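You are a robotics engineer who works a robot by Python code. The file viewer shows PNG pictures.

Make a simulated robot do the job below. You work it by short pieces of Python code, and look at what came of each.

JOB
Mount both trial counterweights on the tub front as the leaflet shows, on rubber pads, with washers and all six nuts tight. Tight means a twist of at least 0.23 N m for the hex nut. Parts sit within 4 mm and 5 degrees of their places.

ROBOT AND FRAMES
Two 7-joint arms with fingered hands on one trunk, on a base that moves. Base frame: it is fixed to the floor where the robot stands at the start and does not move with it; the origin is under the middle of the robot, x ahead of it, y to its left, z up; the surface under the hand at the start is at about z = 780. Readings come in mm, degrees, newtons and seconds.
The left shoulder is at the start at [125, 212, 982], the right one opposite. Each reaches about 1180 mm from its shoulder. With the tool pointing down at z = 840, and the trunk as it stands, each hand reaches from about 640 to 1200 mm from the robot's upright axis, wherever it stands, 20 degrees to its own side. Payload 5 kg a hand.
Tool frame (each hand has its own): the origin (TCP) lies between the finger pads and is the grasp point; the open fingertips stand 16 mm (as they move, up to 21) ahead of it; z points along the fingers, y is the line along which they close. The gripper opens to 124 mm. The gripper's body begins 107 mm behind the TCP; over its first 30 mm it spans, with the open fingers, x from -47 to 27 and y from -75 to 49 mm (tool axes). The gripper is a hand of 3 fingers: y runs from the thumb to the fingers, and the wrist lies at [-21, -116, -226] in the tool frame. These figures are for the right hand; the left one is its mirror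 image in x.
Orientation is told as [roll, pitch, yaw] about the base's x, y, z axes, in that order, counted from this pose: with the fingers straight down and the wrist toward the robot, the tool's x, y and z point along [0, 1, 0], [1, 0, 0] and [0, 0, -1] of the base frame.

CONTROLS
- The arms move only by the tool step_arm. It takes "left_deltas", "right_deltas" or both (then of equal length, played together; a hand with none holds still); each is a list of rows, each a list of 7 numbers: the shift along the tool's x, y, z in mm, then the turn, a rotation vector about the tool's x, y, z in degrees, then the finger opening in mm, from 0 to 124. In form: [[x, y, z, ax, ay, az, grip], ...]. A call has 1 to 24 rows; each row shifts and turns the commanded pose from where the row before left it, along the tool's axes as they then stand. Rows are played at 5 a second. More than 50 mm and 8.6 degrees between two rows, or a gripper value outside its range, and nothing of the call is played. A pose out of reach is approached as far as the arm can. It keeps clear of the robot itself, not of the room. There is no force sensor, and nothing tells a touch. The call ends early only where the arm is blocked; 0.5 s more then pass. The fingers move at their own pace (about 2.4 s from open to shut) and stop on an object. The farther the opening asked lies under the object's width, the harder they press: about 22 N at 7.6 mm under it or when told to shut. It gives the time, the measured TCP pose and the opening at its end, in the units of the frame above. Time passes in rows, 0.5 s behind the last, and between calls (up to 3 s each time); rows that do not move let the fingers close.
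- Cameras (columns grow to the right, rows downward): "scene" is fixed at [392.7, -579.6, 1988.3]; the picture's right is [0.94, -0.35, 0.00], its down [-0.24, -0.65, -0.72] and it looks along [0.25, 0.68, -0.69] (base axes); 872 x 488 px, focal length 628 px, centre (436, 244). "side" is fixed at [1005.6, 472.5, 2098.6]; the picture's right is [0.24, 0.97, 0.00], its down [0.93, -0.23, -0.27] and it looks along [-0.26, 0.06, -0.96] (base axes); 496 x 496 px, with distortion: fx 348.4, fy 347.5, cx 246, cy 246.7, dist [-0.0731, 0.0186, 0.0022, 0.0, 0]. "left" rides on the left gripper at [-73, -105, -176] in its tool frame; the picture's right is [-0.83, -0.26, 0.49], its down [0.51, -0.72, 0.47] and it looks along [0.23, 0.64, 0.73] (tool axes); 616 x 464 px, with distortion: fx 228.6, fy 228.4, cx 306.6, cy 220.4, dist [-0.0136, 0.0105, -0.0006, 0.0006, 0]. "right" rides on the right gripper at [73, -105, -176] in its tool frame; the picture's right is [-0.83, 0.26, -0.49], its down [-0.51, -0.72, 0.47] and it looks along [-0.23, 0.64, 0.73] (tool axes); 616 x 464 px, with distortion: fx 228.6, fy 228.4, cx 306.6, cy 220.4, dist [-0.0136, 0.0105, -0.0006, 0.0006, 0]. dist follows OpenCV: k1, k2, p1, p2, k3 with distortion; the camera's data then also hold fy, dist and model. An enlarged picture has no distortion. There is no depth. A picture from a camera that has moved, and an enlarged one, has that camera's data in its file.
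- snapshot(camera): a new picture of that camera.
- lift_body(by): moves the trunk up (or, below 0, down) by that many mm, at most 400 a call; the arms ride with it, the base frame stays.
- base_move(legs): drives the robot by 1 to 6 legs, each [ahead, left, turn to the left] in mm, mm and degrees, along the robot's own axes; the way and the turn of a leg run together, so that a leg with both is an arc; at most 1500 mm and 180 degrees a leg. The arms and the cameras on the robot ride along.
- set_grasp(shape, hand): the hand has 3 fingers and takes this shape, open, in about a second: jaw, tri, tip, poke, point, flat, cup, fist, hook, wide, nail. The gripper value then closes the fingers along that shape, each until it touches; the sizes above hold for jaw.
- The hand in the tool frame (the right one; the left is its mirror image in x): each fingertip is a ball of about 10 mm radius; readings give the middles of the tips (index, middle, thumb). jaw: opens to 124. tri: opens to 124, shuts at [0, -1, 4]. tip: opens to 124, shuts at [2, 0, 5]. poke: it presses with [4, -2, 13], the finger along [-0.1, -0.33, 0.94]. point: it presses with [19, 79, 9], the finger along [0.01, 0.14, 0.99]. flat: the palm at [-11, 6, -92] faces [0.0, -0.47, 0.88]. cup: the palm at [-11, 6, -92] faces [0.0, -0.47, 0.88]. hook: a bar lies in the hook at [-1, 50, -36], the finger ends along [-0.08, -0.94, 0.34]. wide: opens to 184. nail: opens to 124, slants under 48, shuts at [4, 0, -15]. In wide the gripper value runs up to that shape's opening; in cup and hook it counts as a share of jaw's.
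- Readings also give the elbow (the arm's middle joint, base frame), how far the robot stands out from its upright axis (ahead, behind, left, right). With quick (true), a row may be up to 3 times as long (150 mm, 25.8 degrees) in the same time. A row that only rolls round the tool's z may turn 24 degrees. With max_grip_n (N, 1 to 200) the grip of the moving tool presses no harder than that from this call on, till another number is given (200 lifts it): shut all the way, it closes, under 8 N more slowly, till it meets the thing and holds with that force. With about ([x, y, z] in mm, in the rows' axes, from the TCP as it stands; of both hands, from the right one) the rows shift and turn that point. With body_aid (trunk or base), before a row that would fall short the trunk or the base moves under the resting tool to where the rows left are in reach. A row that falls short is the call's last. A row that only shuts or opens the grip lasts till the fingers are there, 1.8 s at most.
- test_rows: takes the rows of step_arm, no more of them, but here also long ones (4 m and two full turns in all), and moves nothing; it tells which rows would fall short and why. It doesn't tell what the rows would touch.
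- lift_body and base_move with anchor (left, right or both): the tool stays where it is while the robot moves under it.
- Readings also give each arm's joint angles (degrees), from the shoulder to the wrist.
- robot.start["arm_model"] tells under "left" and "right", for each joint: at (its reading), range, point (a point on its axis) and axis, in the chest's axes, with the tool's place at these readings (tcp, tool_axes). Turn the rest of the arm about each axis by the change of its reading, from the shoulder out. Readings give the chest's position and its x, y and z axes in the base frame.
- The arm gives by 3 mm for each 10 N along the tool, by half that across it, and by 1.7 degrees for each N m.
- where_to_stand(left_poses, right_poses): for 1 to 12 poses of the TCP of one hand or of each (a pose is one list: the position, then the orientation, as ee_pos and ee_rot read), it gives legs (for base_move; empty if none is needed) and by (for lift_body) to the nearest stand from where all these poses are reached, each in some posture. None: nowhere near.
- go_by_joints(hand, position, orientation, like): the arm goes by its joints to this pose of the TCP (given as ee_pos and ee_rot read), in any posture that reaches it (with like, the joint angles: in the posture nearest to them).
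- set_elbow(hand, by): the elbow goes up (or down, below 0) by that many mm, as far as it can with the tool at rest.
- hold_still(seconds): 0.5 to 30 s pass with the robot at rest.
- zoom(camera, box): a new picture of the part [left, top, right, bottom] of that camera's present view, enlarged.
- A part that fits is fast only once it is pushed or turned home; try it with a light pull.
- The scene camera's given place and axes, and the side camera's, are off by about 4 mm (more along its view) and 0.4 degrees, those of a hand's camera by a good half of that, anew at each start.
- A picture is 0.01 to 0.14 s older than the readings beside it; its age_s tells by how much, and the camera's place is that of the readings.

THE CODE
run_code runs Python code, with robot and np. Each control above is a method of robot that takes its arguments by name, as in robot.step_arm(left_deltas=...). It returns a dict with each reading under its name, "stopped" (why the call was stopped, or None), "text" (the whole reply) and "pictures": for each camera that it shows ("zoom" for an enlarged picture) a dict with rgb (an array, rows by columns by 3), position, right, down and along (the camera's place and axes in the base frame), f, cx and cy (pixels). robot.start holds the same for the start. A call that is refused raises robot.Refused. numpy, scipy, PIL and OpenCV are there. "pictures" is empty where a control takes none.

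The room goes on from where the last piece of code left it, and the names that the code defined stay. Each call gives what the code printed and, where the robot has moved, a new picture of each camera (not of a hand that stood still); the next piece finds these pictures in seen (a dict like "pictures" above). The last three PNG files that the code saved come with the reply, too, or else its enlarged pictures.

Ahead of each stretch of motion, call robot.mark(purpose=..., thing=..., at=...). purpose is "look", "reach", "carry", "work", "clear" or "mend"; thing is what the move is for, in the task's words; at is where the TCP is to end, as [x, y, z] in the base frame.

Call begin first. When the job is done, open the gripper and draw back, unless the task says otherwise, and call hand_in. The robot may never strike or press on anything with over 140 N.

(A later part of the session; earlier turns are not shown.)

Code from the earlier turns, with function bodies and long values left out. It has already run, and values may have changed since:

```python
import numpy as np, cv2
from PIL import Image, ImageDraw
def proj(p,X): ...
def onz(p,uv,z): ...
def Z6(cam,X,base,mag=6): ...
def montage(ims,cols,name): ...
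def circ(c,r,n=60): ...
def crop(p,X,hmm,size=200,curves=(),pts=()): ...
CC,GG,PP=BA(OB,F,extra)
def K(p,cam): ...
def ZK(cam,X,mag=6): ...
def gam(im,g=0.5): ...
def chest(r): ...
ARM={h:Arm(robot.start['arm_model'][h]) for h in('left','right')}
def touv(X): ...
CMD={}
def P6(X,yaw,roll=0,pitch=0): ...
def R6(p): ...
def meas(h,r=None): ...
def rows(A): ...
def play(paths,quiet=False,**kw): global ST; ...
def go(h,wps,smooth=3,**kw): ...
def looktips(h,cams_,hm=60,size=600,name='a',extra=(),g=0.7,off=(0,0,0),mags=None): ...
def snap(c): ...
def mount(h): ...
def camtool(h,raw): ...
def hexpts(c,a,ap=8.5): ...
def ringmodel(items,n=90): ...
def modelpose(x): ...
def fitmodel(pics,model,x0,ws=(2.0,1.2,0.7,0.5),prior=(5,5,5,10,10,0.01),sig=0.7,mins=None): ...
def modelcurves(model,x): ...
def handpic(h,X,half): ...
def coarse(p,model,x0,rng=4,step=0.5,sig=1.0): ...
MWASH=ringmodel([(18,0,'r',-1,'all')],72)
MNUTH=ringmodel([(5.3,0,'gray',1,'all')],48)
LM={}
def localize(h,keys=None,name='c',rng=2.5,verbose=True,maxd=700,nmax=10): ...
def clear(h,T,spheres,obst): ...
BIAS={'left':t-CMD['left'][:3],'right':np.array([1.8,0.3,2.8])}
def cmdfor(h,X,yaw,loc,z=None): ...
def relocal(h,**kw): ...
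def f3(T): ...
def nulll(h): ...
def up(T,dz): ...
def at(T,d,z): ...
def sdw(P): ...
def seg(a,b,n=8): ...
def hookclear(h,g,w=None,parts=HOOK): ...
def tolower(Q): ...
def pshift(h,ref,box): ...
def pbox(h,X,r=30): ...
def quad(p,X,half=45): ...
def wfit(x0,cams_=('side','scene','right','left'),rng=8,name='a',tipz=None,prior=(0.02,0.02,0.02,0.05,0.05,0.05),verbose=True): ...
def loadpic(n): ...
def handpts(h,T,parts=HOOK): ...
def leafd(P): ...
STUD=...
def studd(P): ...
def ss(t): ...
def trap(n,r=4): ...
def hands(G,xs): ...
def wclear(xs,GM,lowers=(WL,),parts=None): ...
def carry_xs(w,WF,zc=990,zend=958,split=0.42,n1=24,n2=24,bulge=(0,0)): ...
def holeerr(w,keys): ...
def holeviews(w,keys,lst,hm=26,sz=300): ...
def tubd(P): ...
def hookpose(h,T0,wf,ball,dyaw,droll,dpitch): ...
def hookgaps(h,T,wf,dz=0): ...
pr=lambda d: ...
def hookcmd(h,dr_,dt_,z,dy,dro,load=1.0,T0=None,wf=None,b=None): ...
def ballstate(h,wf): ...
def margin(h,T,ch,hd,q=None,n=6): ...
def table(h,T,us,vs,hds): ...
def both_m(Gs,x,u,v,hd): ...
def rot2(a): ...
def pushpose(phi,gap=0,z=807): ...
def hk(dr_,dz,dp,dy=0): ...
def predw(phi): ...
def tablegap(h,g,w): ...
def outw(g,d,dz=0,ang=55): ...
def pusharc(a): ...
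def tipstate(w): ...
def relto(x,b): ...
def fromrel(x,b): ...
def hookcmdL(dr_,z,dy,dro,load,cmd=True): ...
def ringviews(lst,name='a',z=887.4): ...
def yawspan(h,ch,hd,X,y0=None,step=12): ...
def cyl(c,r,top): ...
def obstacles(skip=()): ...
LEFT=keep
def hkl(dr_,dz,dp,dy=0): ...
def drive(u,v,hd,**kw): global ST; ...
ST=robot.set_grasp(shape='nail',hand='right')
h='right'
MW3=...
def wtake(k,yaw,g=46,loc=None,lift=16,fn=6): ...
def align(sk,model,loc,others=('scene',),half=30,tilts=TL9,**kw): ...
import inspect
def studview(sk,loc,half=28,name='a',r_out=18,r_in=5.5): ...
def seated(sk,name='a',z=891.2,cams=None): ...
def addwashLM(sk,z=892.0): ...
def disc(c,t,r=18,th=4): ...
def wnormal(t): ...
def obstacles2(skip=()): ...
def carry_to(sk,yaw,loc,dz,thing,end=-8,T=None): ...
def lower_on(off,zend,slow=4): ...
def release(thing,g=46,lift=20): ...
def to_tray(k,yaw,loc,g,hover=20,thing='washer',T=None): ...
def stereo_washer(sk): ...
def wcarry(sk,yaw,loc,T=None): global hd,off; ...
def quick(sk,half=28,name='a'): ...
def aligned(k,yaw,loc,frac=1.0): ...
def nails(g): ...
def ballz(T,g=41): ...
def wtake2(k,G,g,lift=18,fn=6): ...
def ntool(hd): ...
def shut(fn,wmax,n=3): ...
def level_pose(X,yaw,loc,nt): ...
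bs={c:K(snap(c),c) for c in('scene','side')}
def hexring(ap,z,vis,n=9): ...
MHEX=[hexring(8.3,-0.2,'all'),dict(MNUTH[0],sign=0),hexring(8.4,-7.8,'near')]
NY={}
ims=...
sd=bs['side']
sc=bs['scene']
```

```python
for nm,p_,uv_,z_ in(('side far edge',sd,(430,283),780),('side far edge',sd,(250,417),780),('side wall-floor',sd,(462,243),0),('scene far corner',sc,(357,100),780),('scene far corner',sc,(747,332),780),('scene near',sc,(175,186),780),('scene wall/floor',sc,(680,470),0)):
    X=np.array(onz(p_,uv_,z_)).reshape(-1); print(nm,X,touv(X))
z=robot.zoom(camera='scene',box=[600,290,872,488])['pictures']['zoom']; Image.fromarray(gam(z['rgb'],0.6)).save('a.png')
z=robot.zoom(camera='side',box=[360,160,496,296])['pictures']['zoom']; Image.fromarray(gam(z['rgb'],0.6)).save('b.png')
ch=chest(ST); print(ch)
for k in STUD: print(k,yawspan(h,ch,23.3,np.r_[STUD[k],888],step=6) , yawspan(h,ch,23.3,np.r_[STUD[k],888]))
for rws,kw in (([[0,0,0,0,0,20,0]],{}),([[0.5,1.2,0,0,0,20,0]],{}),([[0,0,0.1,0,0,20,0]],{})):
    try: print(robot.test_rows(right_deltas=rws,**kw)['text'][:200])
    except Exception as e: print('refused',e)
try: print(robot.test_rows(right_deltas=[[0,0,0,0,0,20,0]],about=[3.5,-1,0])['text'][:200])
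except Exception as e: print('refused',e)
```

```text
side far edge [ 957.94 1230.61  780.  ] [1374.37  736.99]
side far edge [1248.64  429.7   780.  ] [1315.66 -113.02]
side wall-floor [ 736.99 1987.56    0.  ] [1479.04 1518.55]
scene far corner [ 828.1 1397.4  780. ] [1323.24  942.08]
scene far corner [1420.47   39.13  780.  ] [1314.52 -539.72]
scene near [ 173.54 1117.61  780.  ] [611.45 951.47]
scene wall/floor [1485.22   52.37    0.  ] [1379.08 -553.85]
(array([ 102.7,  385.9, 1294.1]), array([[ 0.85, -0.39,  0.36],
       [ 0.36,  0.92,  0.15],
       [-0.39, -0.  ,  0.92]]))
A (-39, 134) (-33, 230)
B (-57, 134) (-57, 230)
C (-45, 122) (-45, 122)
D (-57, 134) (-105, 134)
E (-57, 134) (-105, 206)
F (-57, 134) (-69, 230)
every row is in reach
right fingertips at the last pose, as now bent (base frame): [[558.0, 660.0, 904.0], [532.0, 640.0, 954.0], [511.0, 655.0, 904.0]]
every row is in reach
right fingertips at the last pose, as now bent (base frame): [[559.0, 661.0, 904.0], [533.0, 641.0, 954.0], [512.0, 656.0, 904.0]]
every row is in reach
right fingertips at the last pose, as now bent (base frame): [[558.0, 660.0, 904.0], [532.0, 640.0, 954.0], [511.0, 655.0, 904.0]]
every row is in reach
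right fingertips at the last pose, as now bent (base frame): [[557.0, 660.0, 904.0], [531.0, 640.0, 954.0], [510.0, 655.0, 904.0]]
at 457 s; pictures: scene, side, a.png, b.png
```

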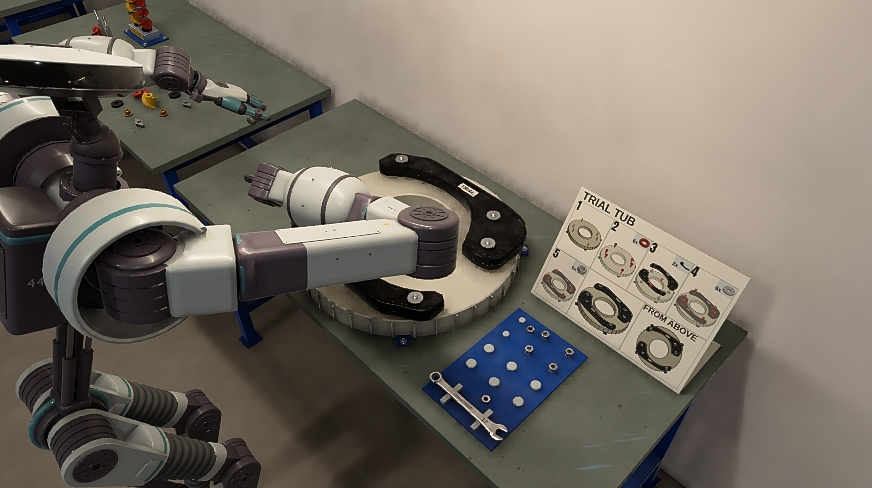

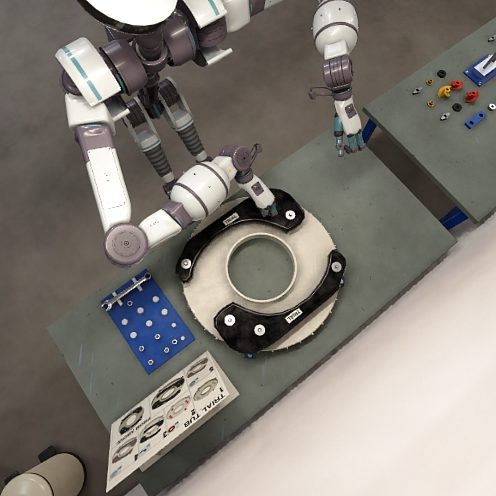

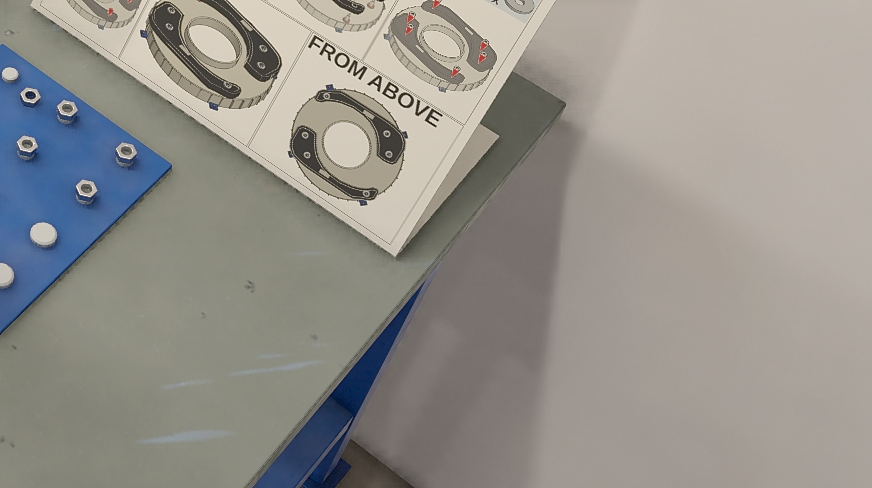

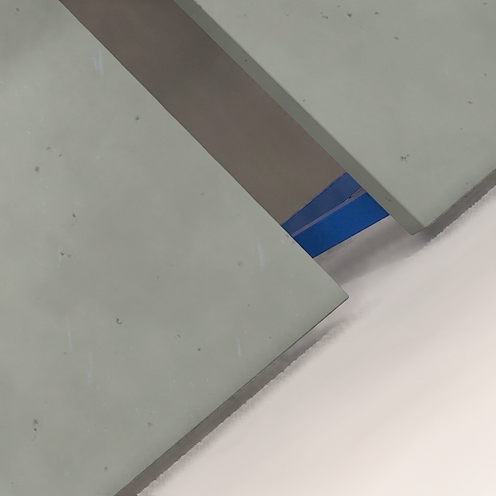

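```python
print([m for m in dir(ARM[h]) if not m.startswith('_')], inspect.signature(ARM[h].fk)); print(ARM[h].rng)
def qtrack(X,y0=24,lo=-111,hi=240,step=3,ch=ch):
    m_,q0=margin(h,P6(X,y0),ch,23.3,n=3); out={y0:q0}
    for s in(-1,1):
        q=q0.copy(); y=y0
        while lo<=y+s*step<=hi:
            T=P6(X,y+s*step); q2,ep,er,pts=ARM[h].ik(T[:3],R6(T),q,ch,it=8,null=nulll(h),gain=0.2)
            if ep>1 or er>0.5: break
            q=q2; y+=s*step; out[y]=q.copy()
    ys=np.array(sorted(out)); return ys,np.array([out[y] for y in ys])
QT={}
for k in 'EFDABC':
    ys,Q=qtrack(np.r_[STUD[k],888]); QT[k]=(ys,Q); print(k,ys[0],ys[-1])
    for y,q in zip(ys,Q):
        if y%30==0: print('   ',y,q.round(0))
```

```text
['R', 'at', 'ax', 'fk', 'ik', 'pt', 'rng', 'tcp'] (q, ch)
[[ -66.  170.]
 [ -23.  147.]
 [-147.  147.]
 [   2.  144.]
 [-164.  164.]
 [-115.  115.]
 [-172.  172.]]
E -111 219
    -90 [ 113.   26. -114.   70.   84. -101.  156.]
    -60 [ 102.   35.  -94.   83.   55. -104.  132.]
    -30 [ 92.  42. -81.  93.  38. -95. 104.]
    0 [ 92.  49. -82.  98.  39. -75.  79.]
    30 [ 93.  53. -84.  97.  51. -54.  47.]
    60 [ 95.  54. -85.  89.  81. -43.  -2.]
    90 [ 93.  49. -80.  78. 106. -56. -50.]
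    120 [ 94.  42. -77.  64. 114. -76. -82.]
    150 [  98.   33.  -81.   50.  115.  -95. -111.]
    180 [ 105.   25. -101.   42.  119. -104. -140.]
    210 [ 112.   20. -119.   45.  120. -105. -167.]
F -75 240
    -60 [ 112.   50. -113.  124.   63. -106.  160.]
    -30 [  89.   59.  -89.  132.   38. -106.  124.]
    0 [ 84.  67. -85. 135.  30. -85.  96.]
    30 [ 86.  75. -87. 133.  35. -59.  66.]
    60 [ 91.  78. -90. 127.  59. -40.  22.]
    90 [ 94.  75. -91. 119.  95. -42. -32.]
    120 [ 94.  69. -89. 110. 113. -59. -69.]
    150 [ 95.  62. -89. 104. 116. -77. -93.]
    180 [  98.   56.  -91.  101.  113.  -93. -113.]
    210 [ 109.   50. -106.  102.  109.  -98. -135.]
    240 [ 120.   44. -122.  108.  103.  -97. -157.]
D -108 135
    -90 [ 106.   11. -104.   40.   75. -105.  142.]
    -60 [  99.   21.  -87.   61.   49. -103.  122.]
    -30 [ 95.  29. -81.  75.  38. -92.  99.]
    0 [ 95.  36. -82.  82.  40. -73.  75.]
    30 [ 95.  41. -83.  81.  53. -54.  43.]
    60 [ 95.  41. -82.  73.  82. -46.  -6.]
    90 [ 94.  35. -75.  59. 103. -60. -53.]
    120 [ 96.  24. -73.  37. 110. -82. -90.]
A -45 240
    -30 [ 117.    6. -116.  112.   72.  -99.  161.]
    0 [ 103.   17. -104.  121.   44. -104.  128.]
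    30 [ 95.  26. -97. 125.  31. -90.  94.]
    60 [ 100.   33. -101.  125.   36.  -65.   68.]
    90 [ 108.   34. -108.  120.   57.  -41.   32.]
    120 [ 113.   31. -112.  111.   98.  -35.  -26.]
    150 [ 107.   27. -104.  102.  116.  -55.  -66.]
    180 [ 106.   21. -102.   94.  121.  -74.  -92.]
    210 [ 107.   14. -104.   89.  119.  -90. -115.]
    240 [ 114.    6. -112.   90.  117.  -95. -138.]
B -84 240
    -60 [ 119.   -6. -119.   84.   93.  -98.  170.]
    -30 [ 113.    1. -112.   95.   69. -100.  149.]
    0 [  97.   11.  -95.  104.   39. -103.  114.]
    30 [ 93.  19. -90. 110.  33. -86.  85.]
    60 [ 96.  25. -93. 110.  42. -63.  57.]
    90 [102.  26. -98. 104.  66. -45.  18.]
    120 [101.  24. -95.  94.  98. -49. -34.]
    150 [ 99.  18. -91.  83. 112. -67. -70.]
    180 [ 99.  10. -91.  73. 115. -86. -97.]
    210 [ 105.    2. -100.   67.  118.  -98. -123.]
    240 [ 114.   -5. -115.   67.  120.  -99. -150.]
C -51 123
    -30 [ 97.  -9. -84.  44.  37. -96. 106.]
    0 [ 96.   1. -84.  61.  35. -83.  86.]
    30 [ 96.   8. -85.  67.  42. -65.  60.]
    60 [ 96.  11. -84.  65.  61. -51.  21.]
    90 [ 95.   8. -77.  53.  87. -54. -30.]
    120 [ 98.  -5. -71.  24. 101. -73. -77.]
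at 457 s; pictures: none, as the robot has not moved
```

```python
release('washer',g=40)
x,y=seated('A',name='b')
assert np.hypot(*x[3:5])<2
addwashLM('A',891.3)
NLOC=np.array([3.6,-0.8,-18.3])
BIAS[h]=np.array([-0.8,0.2,1.0])
to_tray('n1',NY['n1']+60,NLOC,22,hover=26,thing='nut')
t,R=relocal(h,nmax=8,maxd=330)
bs={c:K(snap(c),c) for c in('scene','side')}
ims=[]
for k in 'ADF': ims+=stereo_washer(k)
montage(ims,6,'a')
```

```text
stud shift [ 0.12 -0.75  0.  ] 0.79 washer - stud [-0.62 -0.53 -9.16] tilt [ 0.1 -0.4] 0.66
t 463.4 right at [903.7  166.6  808.9   -0.12  -0.16  53.1 ] err [-0.49 -0.87  0.82 -0.12 -0.16 -0.08] grip 21.4 tips [[4.7, 20.0, -14.3], [-13.0, -4.0, -57.6], [3.0, -22.9, -15.5]] q [106.2, 73.8, -112.3, 88.9, 107.8, -26.2, -29.1] elbow [528.8, -153.7, 1250.3]
localize right shift [-0.82  0.16  0.71] +- [0.38 0.2  0.48] {'n1': 0.8, 'n4': 0.6, 'n3': 0.8} tool [904.61 167.7  809.36] -cmd [0.42 0.23 1.28]
A washer [534.4 658.4 891.3   0.1  -0.    0. ] 0.93 stud [534.9 658.9 900.5] 0.69 diff [-0.4 -0.6 -9.3]
D washer [969.1 532.8 891.1   0.2   0.2  -0. ] 0.94 stud [969.7 532.3 900.5] 0.8 diff [-0.6  0.5 -9.3]
F washer [681.5 335.7 891.2   0.3   0.1   0. ] 0.93 stud [682.3 336.1 900.4] 0.72 diff [-0.8 -0.4 -9.1]
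at 463 s; pictures: scene, right, side, b.png, c.png, a.png
```

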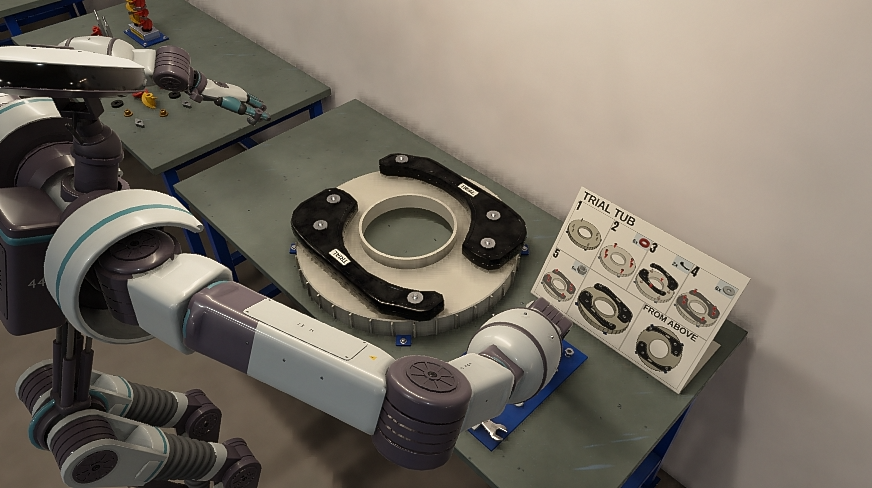

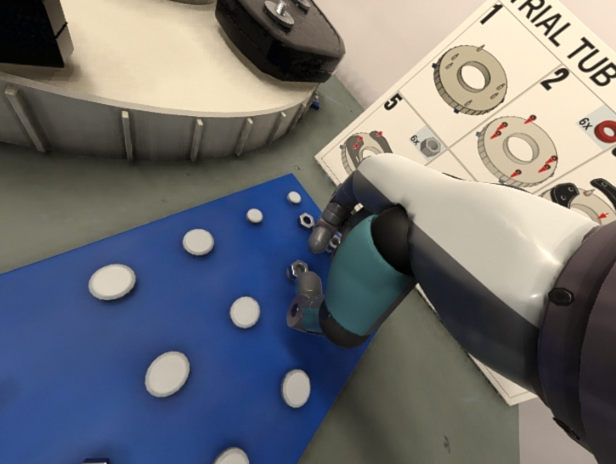

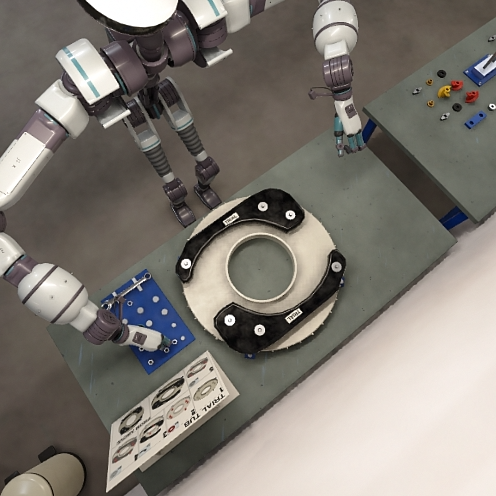

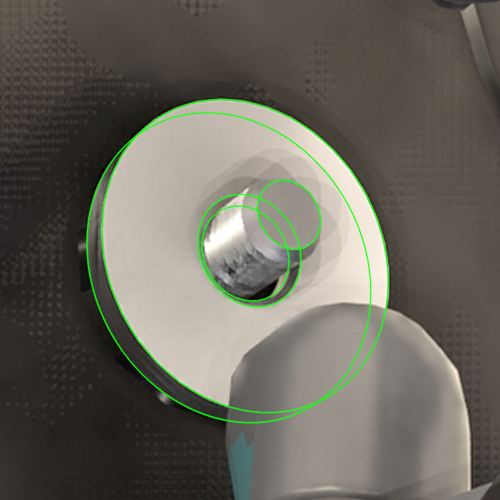

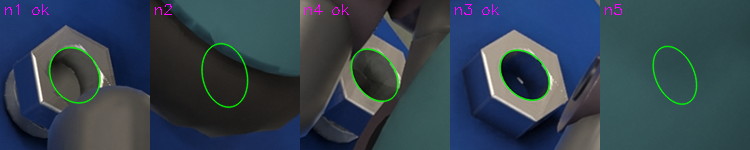

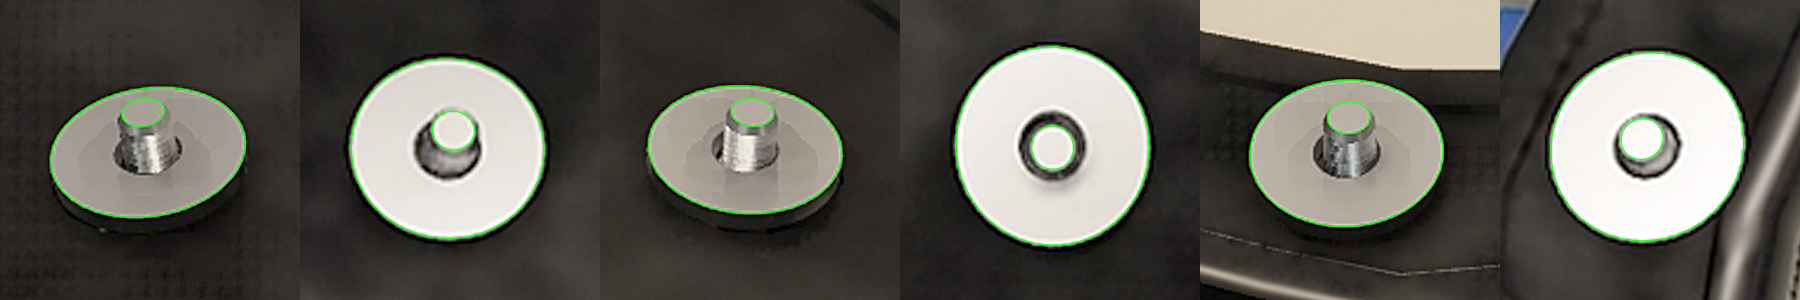

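```python
for k_,c_ in(('A',(534.5,658.3,891.3)),('D',(969.1,532.6,891.3)),('F',(681.5,335.7,891.3))): LM['u'+k_]=(np.array(c_),MWASH,24)
def heldnut(loc,yawrel=0,name='a',shift=None,others=(),tilts=((0,0),)):
    raw=snap(h); tc,Rc=camtool(h,raw)
    if shift is not None: tc=tc+shift
    X=tc+Rc@np.array(loc,float); p,_=handpic(h,X,18)
    if shift is not None: p['position']=p['position']+shift
    pics=[p]+[ZK(c,X) for c in others]; best=None; yw=meas(h)[5]+yawrel
    for tl in tilts:
      for dy in(-8,0,8):
        x0,_=coarse(p,MHEX[:2],np.r_[X,tl,yw+dy],3,step=0.35)
        x,fr=fitmodel(pics,MHEX,x0,ws=(1.2,0.9,0.7,0.5),prior=(1.5,1.5,1.0,8,8,20))
        if best is None or fr>best[1]: best=(x,fr)
    x,fr=best; l=Rc.T@(x[:3]-tc)
    ims=[gam(crop(p,x[:3],24,500)[0],0.7)]+[gam(crop(q,x[:3],24,500,modelcurves(MHEX,x))[0],0.7) for q in pics]
    if name: montage(ims,len(ims),name)
    print('nut: tool',l,'tilt',x[3:5],'yaw rel',round((x[5]-meas(h)[5]+30)%60-30,1),'fit',round(fr,2),'world',x[:3])
    return dict(x=x,loc=l,fr=fr,tc=tc,Rc=Rc,p=p,ims=ims)
G=cmdfor(h,PP['n1'],NY['n1']+60,[3.7,-1.2,-18.3])
go(h,[(up(G,8),22,11),(G,22,4)],smooth=2)
w=shut(8,13); LM.pop('n1'); LEFT.discard('n1')
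hd=heldnut([3.7,-1.2,-18.3])
```

```text
t 464.8 right at [903.4  166.8  783.3   -0.12  -0.16  53.1 ] err [ 0.11 -0.89  1.51 -0.12 -0.16 -0.08] grip 21.4 tips [[4.7, 20.0, -14.3], [-13.0, -4.0, -57.6], [3.0, -22.9, -15.5]] q [103.0, 72.5, -111.5, 87.2, 109.3, -24.1, -31.1] elbow [535.2, -146.4, 1239.3]
width 12.0 [[6.1, 15.3, -13.2], [-13.6, -5.1, -63.8], [3.6, -17.8, -16.3]]
nut: tool [  5.29  -3.91 -22.76] tilt [-2.71  2.  ] yaw rel 2.8 fit 0.58 world [897.85 167.78 805.59]
at 466 s; pictures: scene, right, side, a.png
```

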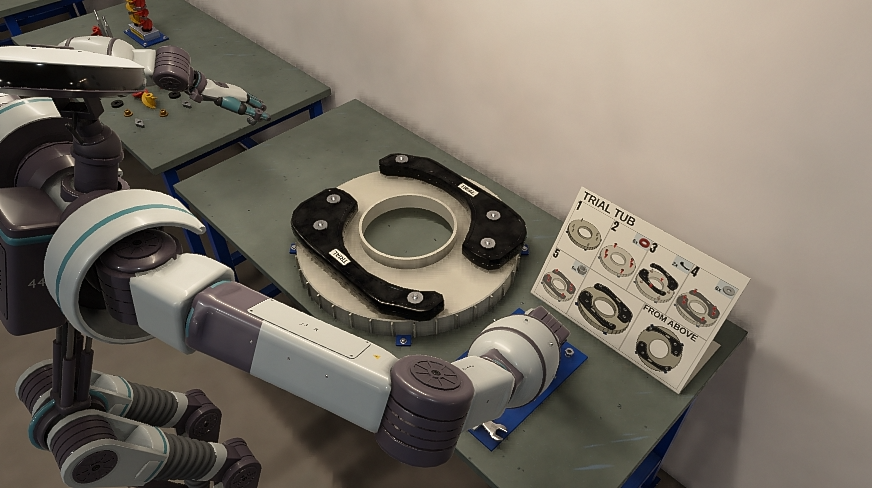

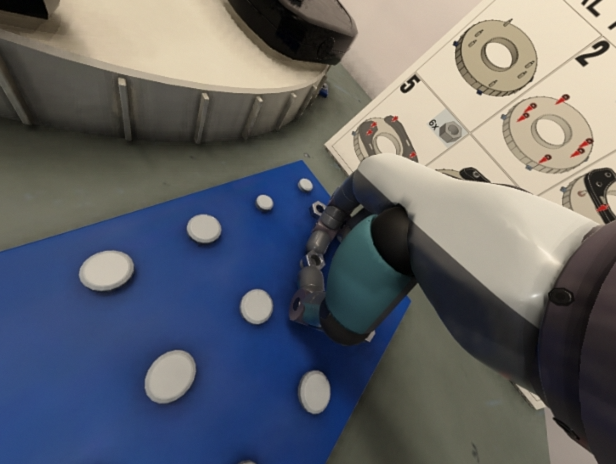

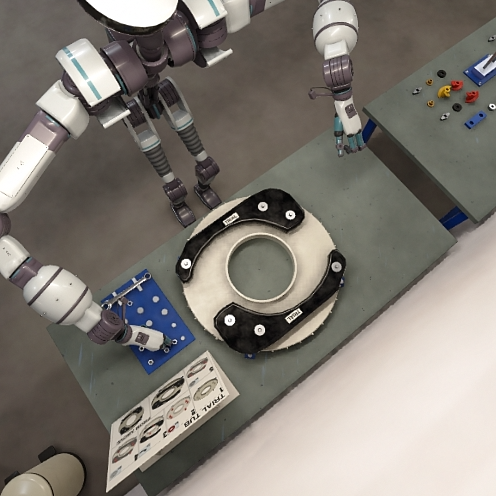

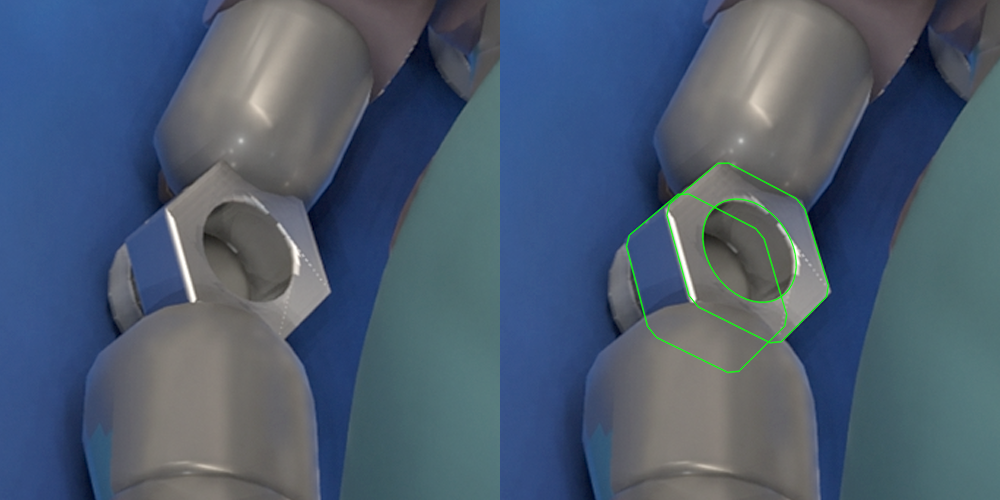

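```python
MHEX=[hexring(8.5,-0.2,'all'),dict(MNUTH[0],P=MNUTH[0]['P']*1.022,sign=0),hexring(8.55,-7.8,'near')]
def pinchloc(hd):
    ft=np.array(ST[h+'_fingertips']); ym=(ft[0,1]+ft[2,1])/2; t,_=mount(h); l=hd['loc']; r=l-t
    return l+r*(ym-l[1])/r[1]
robot.mark(purpose='carry',thing='nut',at=f3(PP['sE']+[0,0,-11]))
go(h,[(up(CMD[h][:6],20),0,8)],smooth=1)
hd=heldnut([3.6,-1.2,-18.5]); loc=pinchloc(hd); print(loc)
def strokeP(X,y0,y1,loc,z0,z1=None,step=8.5,g=0):
    n=int(np.ceil(abs(y1-y0)/step)); z1=z0 if z1 is None else z1; out=[]
    for s in np.linspace(0,1,n+1):
        T=P6([0,0,0],y0+(y1-y0)*s); T[:3]=np.r_[X[:2],0]-R6(T)@np.r_[loc[:2],0]; T[2]=z0+(z1-z0)*s; out.append(np.r_[T,g])
    return np.array(out)
def testseq(Ps):
    A=np.vstack([CMD[h][None]]+Ps); RW=rows(A); 
    return robot.test_rows(**{h+'_deltas':RW})['text']
def approach_to(sk,y0,loc,z):
    T=strokeP(PP['s'+sk],y0,y0-1,loc,z)[0]; A=CMD[h].copy(); out=[]
    for s in (0.1,0.3,0.5,0.7,0.9): Q=A+(T-A)*s; Q[2]=922; out.append(Q)
    return np.array(out+[T])
for y0,y1 in((170,-70),(150,-90),(200,-100)):
    print(y0,y1,testseq([approach_to('E',y0,loc,890),strokeP(PP['sE'],y0,y1,loc,888,step=18)[1:]])[:400])
```

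```text
t 467.2 right at [902.9  167.   803.    -0.18  -0.24  53.1 ] err [-0.39 -0.69  1.21 -0.18 -0.24 -0.08] grip 11.5 tips [[5.7, 15.6, -15.7], [-12.5, -4.7, -69.9], [3.6, -17.8, -16.3]] q [104.0, 73.2, -111.5, 88.3, 107.7, -25.4, -29.2] elbow [530.1, -151.1, 1250.4]
nut: tool [  3.59  -1.92 -19.25] tilt [-2.13  1.75] yaw rel 4.7 fit 0.53 world [897.99 168.58 822.3 ]
[  3.04  -1.1  -18.01]
170 -70 every row is in reach
right fingertips at the last pose, as now bent (base frame): [[921.0, 428.0, 903.0], [897.0, 439.0, 958.0], [907.0, 458.0, 905.0]]
150 -90 every row is in reach
right fingertips at the last pose, as now bent (base frame): [[916.0, 426.0, 903.0], [897.0, 445.0, 958.0], [913.0, 459.0, 905.0]]
200 -100 every row is in reach
right fingertips at the last pose, as now bent (base frame): [[912.0, 425.0, 903.0], [897.0, 447.0, 958.0], [915.0, 458.0, 905.0]]
at 467 s; pictures: scene, right, side, a.png
```

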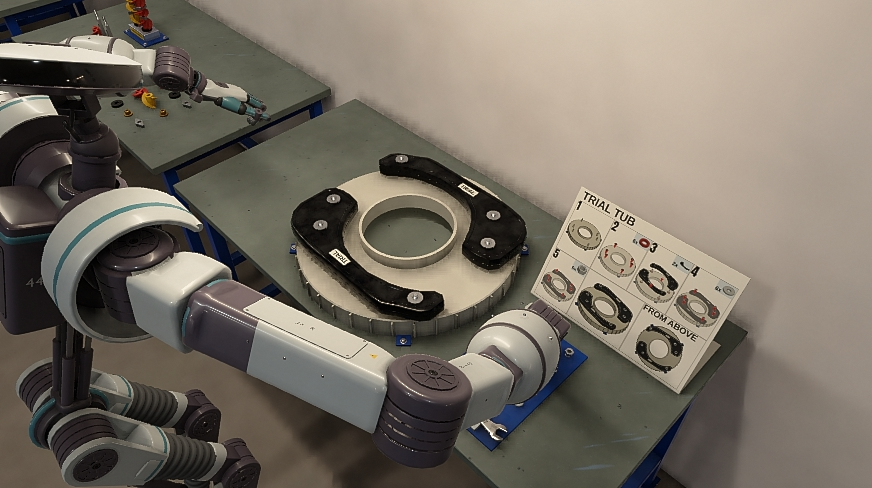

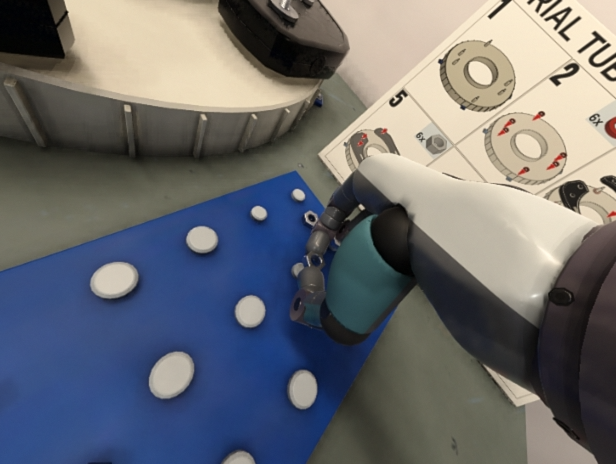

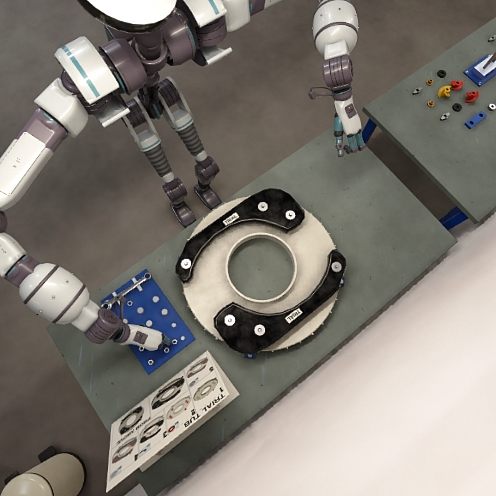

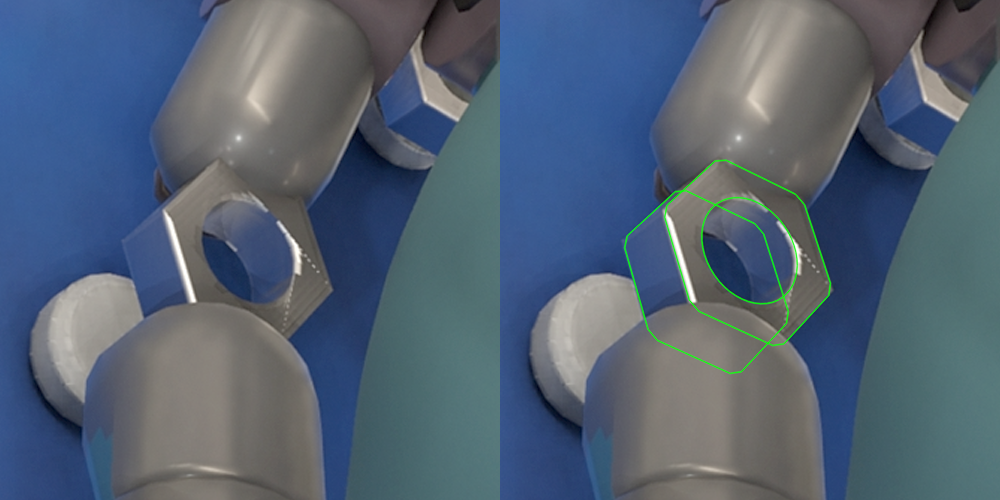

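```python
loc=np.array([3.3,-1.4,-18.5]); BIAS[h]=np.array([0.3,0.3,0.8])
carry_to('E',170,loc,12.5,'nut')
def loc2(sk,name='c'):
    # hand-camera shift from the washer on this stud and the other landmarks
    t,R,d=localize(h,keys=[k for k in LM if k!='s'+sk],nmax=8,maxd=480,name=name)
    X=LM['u'+sk][0]; p,raw=handpic(h,X,26); p['position']=p['position']+d
    x0,_=coarse(p,MWASH,np.r_[X,0,0,0],3,step=0.35); x,fr=fitmodel([p],MWASH,x0,ws=(0.9,0.6,0.5),prior=(5,5,0.001,0.001,0.001,0.001))
    d2=d-(x[:3]-X); print('washer resid',(x[:3]-X).round(2),round(fr,2),'shift',d2)
    return d2
d=loc2('E')
hd=heldnut(loc,shift=d,name='a'); l=pinchloc(hd); print(l, 'off',hd['tc']+hd['Rc']@l-PP['sE'], hd['x'][:3]-PP['sE'])
looktips(h,['right','scene','side'],hm=35,name='b',extra=[circ(LM['uE'][0],18),circ(PP['sE'],3.9)])
```

```text
t 472.1 right at [911.6  444.3  893.7   -0.21  -0.06 170.2 ] err [ 0.7  -0.42 -0.13 -0.21 -0.06  0.2 ] grip 11.3 tips [[6.1, 14.2, -14.6], [-13.4, -3.7, -70.8], [3.8, -18.5, -16.7]] q [105.8, 27.2, -100.6, 44.7, 123.3, -100.2, -130.8] elbow [676.7, 192.8, 1225.0]
localize right shift [-1.6  -1.49  0.99] +- [0.12 0.12 0.14] {'sD': 1.0, 'uD': 0.8, 'n3': 0.7, 'sF': 0.8, 'uF': 0.8} tool [910.28 442.68 894.13] -cmd [-0.62 -2.04  0.29]
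washer resid [ 0.16  0.01 -0.  ] 0.53 shift [-1.76 -1.5   0.99]
nut: tool [  4.02  -2.34 -18.67] tilt [-1.2   0.66] yaw rel 2.1 fit 0.63 world [911.73 438.36 912.81]
[  3.9   -2.15 -18.39] off [-0.43 -3.01 11.89] [-0.27 -3.17 12.18]
at 472 s; pictures: scene, right, side, c.png, a.png, b.png
```

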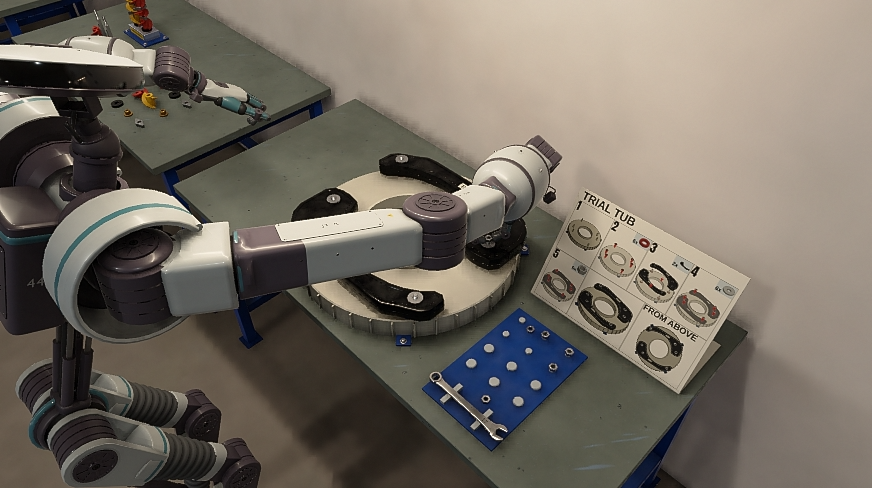

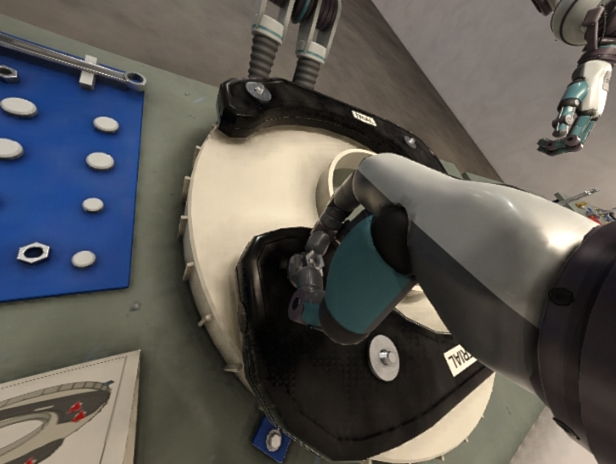

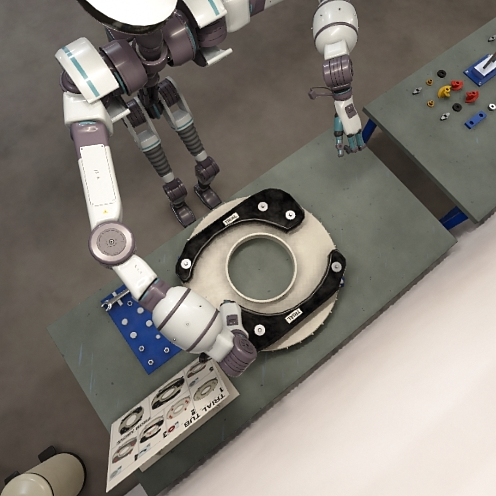

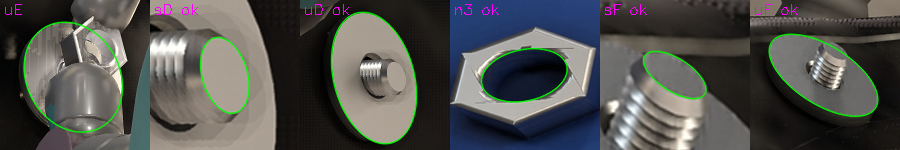

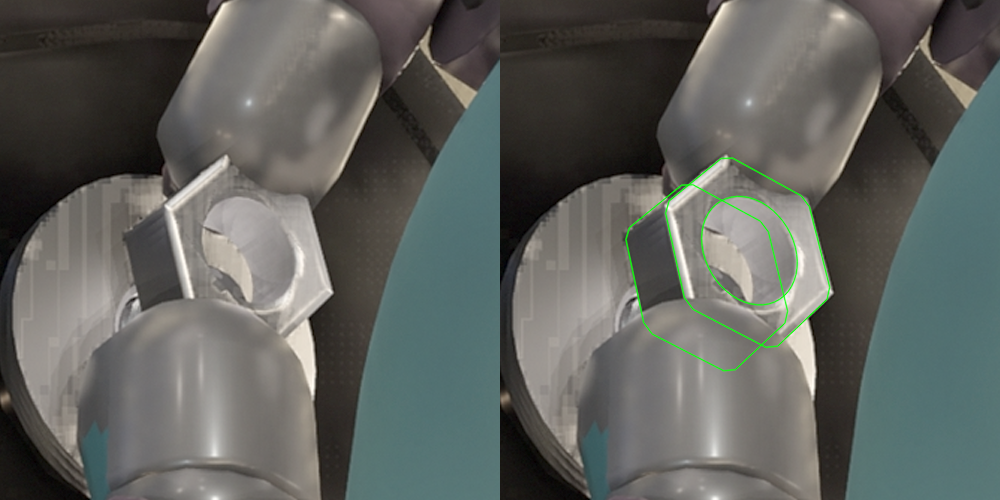

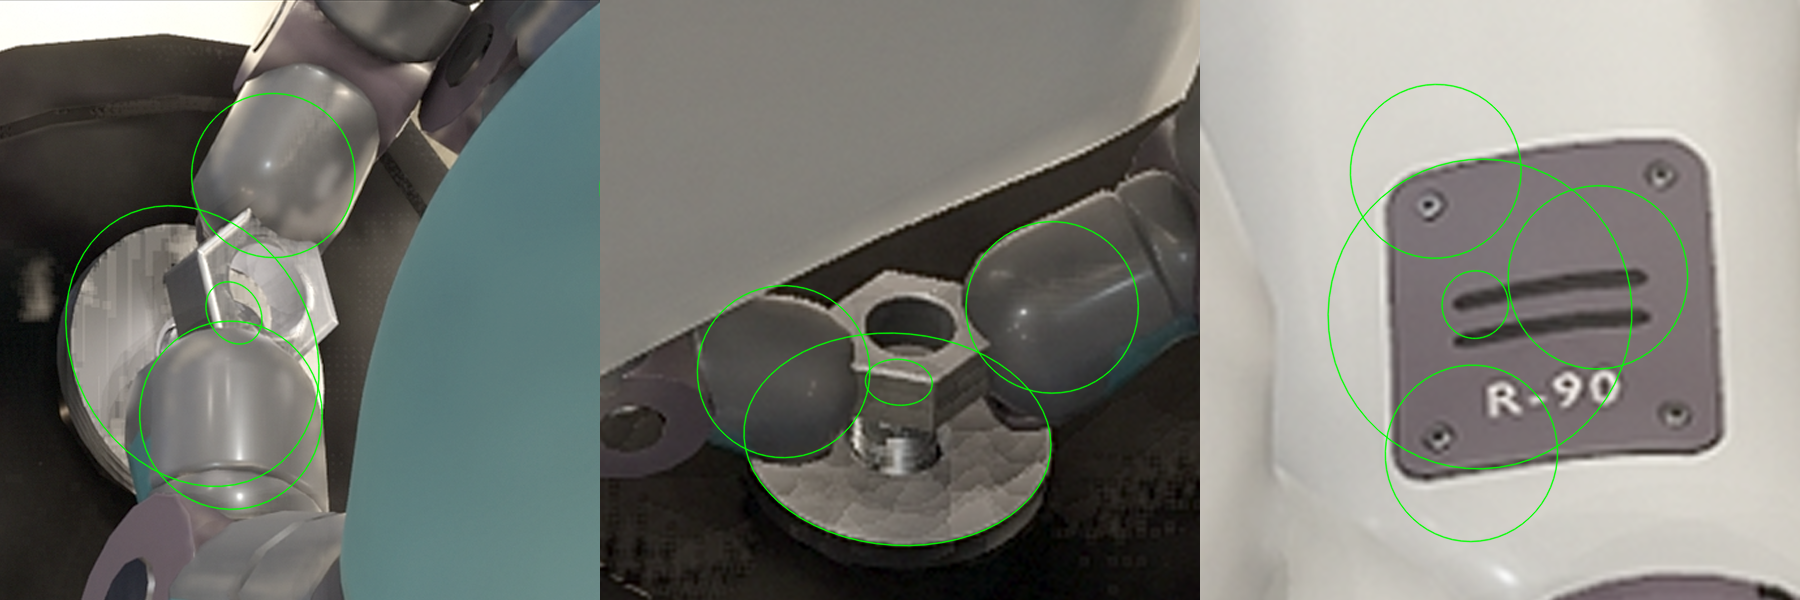

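```python
hd=heldnut(l,shift=d,name='a',others=('scene',)); print(hd['x'][:3]-PP['sE'])
q=ZK('scene',hd['x'][:3]); x,fr=fitmodel([q],MHEX,hd['x'],ws=(1.2,0.9,0.7),prior=(3,3,0.01,0.01,0.01,10)); print('scene only',x[:3]-PP['sE'],x[5],fr)
```

```text
nut: tool [  3.82  -2.   -18.23] tilt [-0.56  0.06] yaw rel 2.4 fit 0.63 world [911.44 438.61 912.37]
[-0.57 -2.91 11.74]
scene only [-0.51 -2.78 11.74] 172.8017442301098 0.689922480620155
at 472 s; pictures: a.png
```

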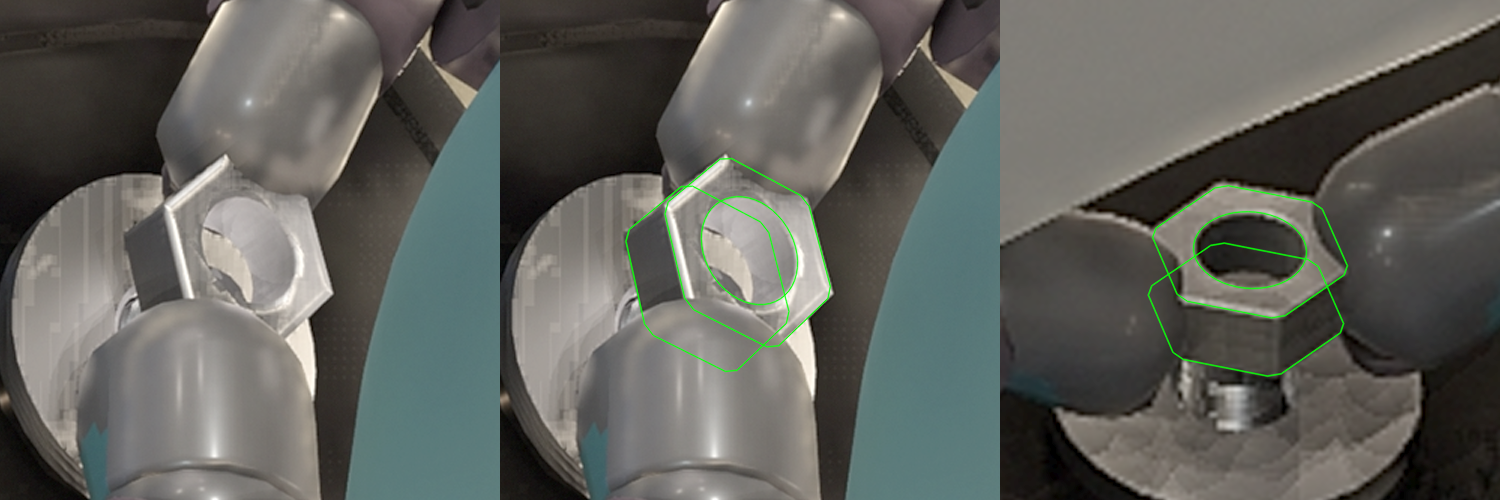

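```python
loc=hd['loc'].copy(); off=hd['x'][:3]-PP['sE']
T=CMD[h][:6].copy(); T[:2]-=off[:2]; A=up(T,-(off[2]-10)); B=up(T,-(off[2]-6.2))
go(h,[(A,0,4),(A,0,1),(B,0,2.5)],smooth=1)
d=loc2('E',name=None)
hd=heldnut(loc-[0,0,0],shift=d,name='a',others=('scene',)); print(hd['x'][:3]-PP['sE'],hd['tc']-CMD[h][:3])
```

```text
t 473.2 right at [912.5  447.1  889.    -0.21  -0.06 170.2 ] err [ 1.03 -0.53  0.7  -0.21 -0.06  0.2 ] grip 11.3 tips [[6.1, 14.2, -14.6], [-13.4, -3.7, -70.8], [3.8, -18.5, -16.7]] q [105.3, 26.5, -100.5, 43.5, 123.1, -100.3, -131.2] elbow [679.4, 200.3, 1219.0]
localize right shift [-0.91 -1.66  0.07] +- [0.12 0.11 0.14] {'sD': 1.1, 'uD': 1.1, 'n3': 2.2, 'sF': 1.6, 'uF': 1.8} tool [911.33 445.31 889.17] -cmd [-0.14 -2.32  0.87]
washer resid [ 0.04 -0.03 -0.  ] 0.49 shift [-0.95 -1.63  0.07]
nut: tool [  3.86  -2.06 -18.4 ] tilt [ 0.09 -0.47] yaw rel 2.4 fit 0.61 world [912.63 441.25 907.59]
[ 0.62 -0.27  6.95] [-0.18 -2.29  0.87]
at 473 s; pictures: scene, right, side, a.png
```

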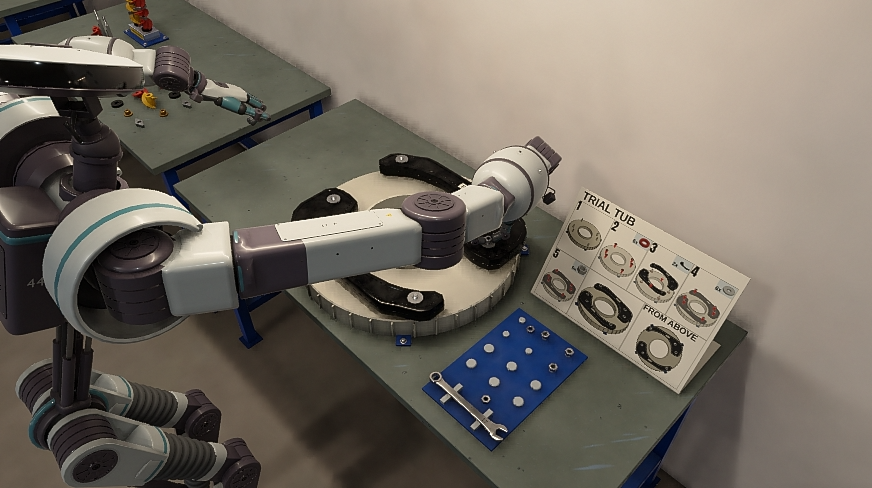

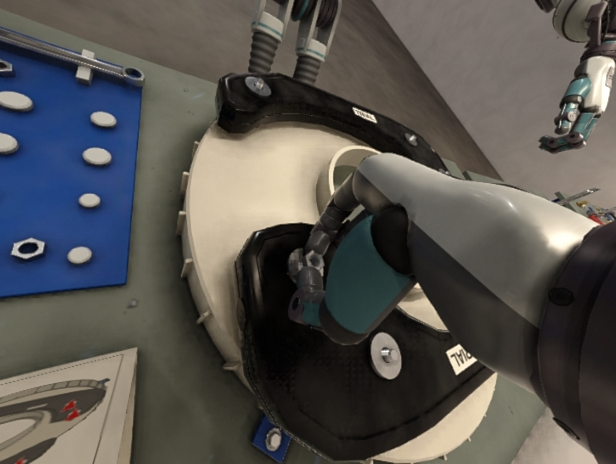

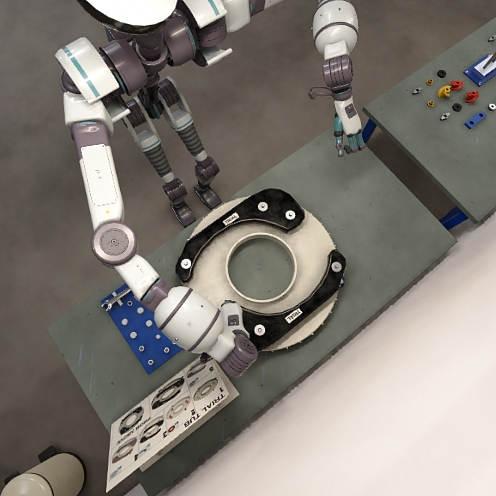

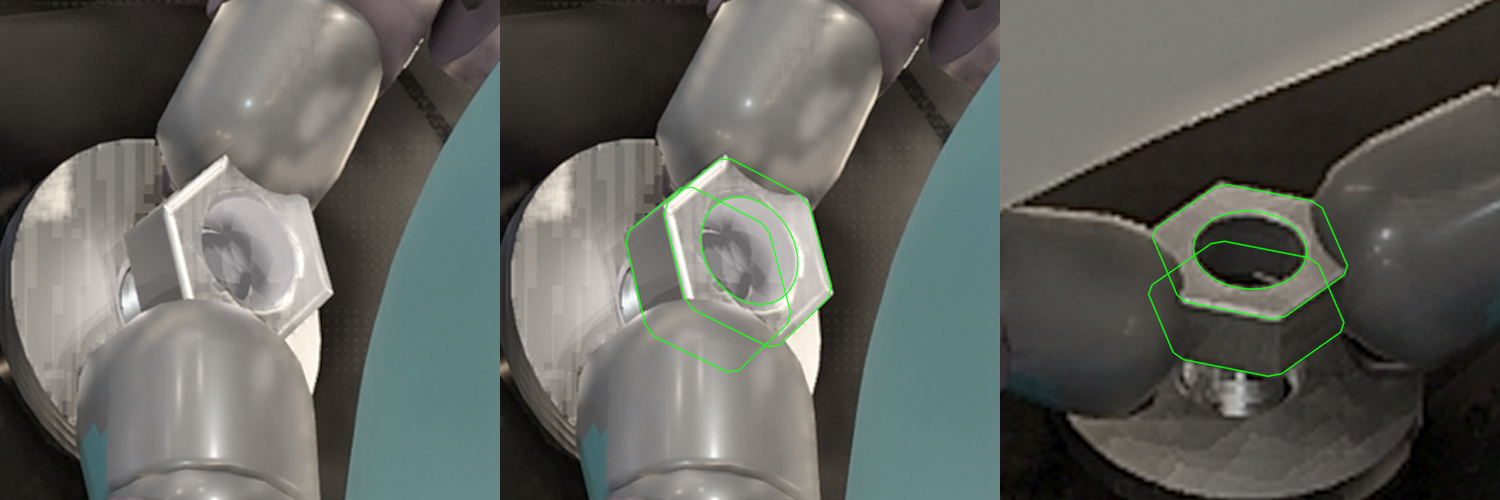

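```python
AX=np.array([4.9,-2.0,0])
def axis_pt(ax): return CMD[h][:3]+R6(CMD[h][:6])@np.r_[ax[:2],0]
CEN=axis_pt(AX)-np.array([0.5,-0.25,0]); print(CEN-PP['sE'])
robot.mark(purpose='work',thing='nut',at=f3(CMD[h][:6]))
z0=CMD[h][2]; y0=CMD[h][5]
P=strokeP(CEN,y0,y0-120,AX,z0-1.2,z0-1.7,step=6); P[0]=CMD[h]; P[1,2]=z0-0.6
play({h:P})
def nutstate(sk,name='a',others=('scene',),loc_=None,yawrel=0):
    d=loc2(sk,name=None); hd=heldnut(loc if loc_ is None else loc_,shift=d,name=name,others=others,yawrel=yawrel); print('nut - stud',hd['x'][:3]-PP['s'+sk],'bias',hd['tc']-CMD[h][:3]); return hd
hd=nutstate('E',others=())
```

```text
[  0.08   1.18 -12.34]
t 477.6 right at [915.5  440.4  889.     0.29  -0.12  50.  ] err [-1.63 -0.69  2.4   0.29 -0.12  0.  ] grip 10.4 tips [[6.1, 14.2, -14.6], [-13.4, -3.7, -70.8], [3.4, -19.1, -16.0]] q [119.0, 50.5, -120.8, 91.6, 78.4, -28.2, 23.2] elbow [639.1, 2.5, 1307.5]
localize right shift [0.74 0.05 1.19] +- [0.53 0.39 0.5 ] {'sD': 0.5, 'uD': 0.2} tool [917.96 442.34 888.08] -cmd [0.83 1.24 1.48]
washer resid [ 0.35  0.56 -0.  ] 0.51 shift [ 0.39 -0.5   1.19]
nut: tool [  5.23  -5.42 -19.31] tilt [-5.38  4.38] yaw rel 6.4 fit 0.47 world [910.1  440.89 907.38]
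nut - stud [-1.91 -0.63  6.75] bias [0.48 0.69 1.48]
at 478 s; pictures: scene, right, side, a.png
```

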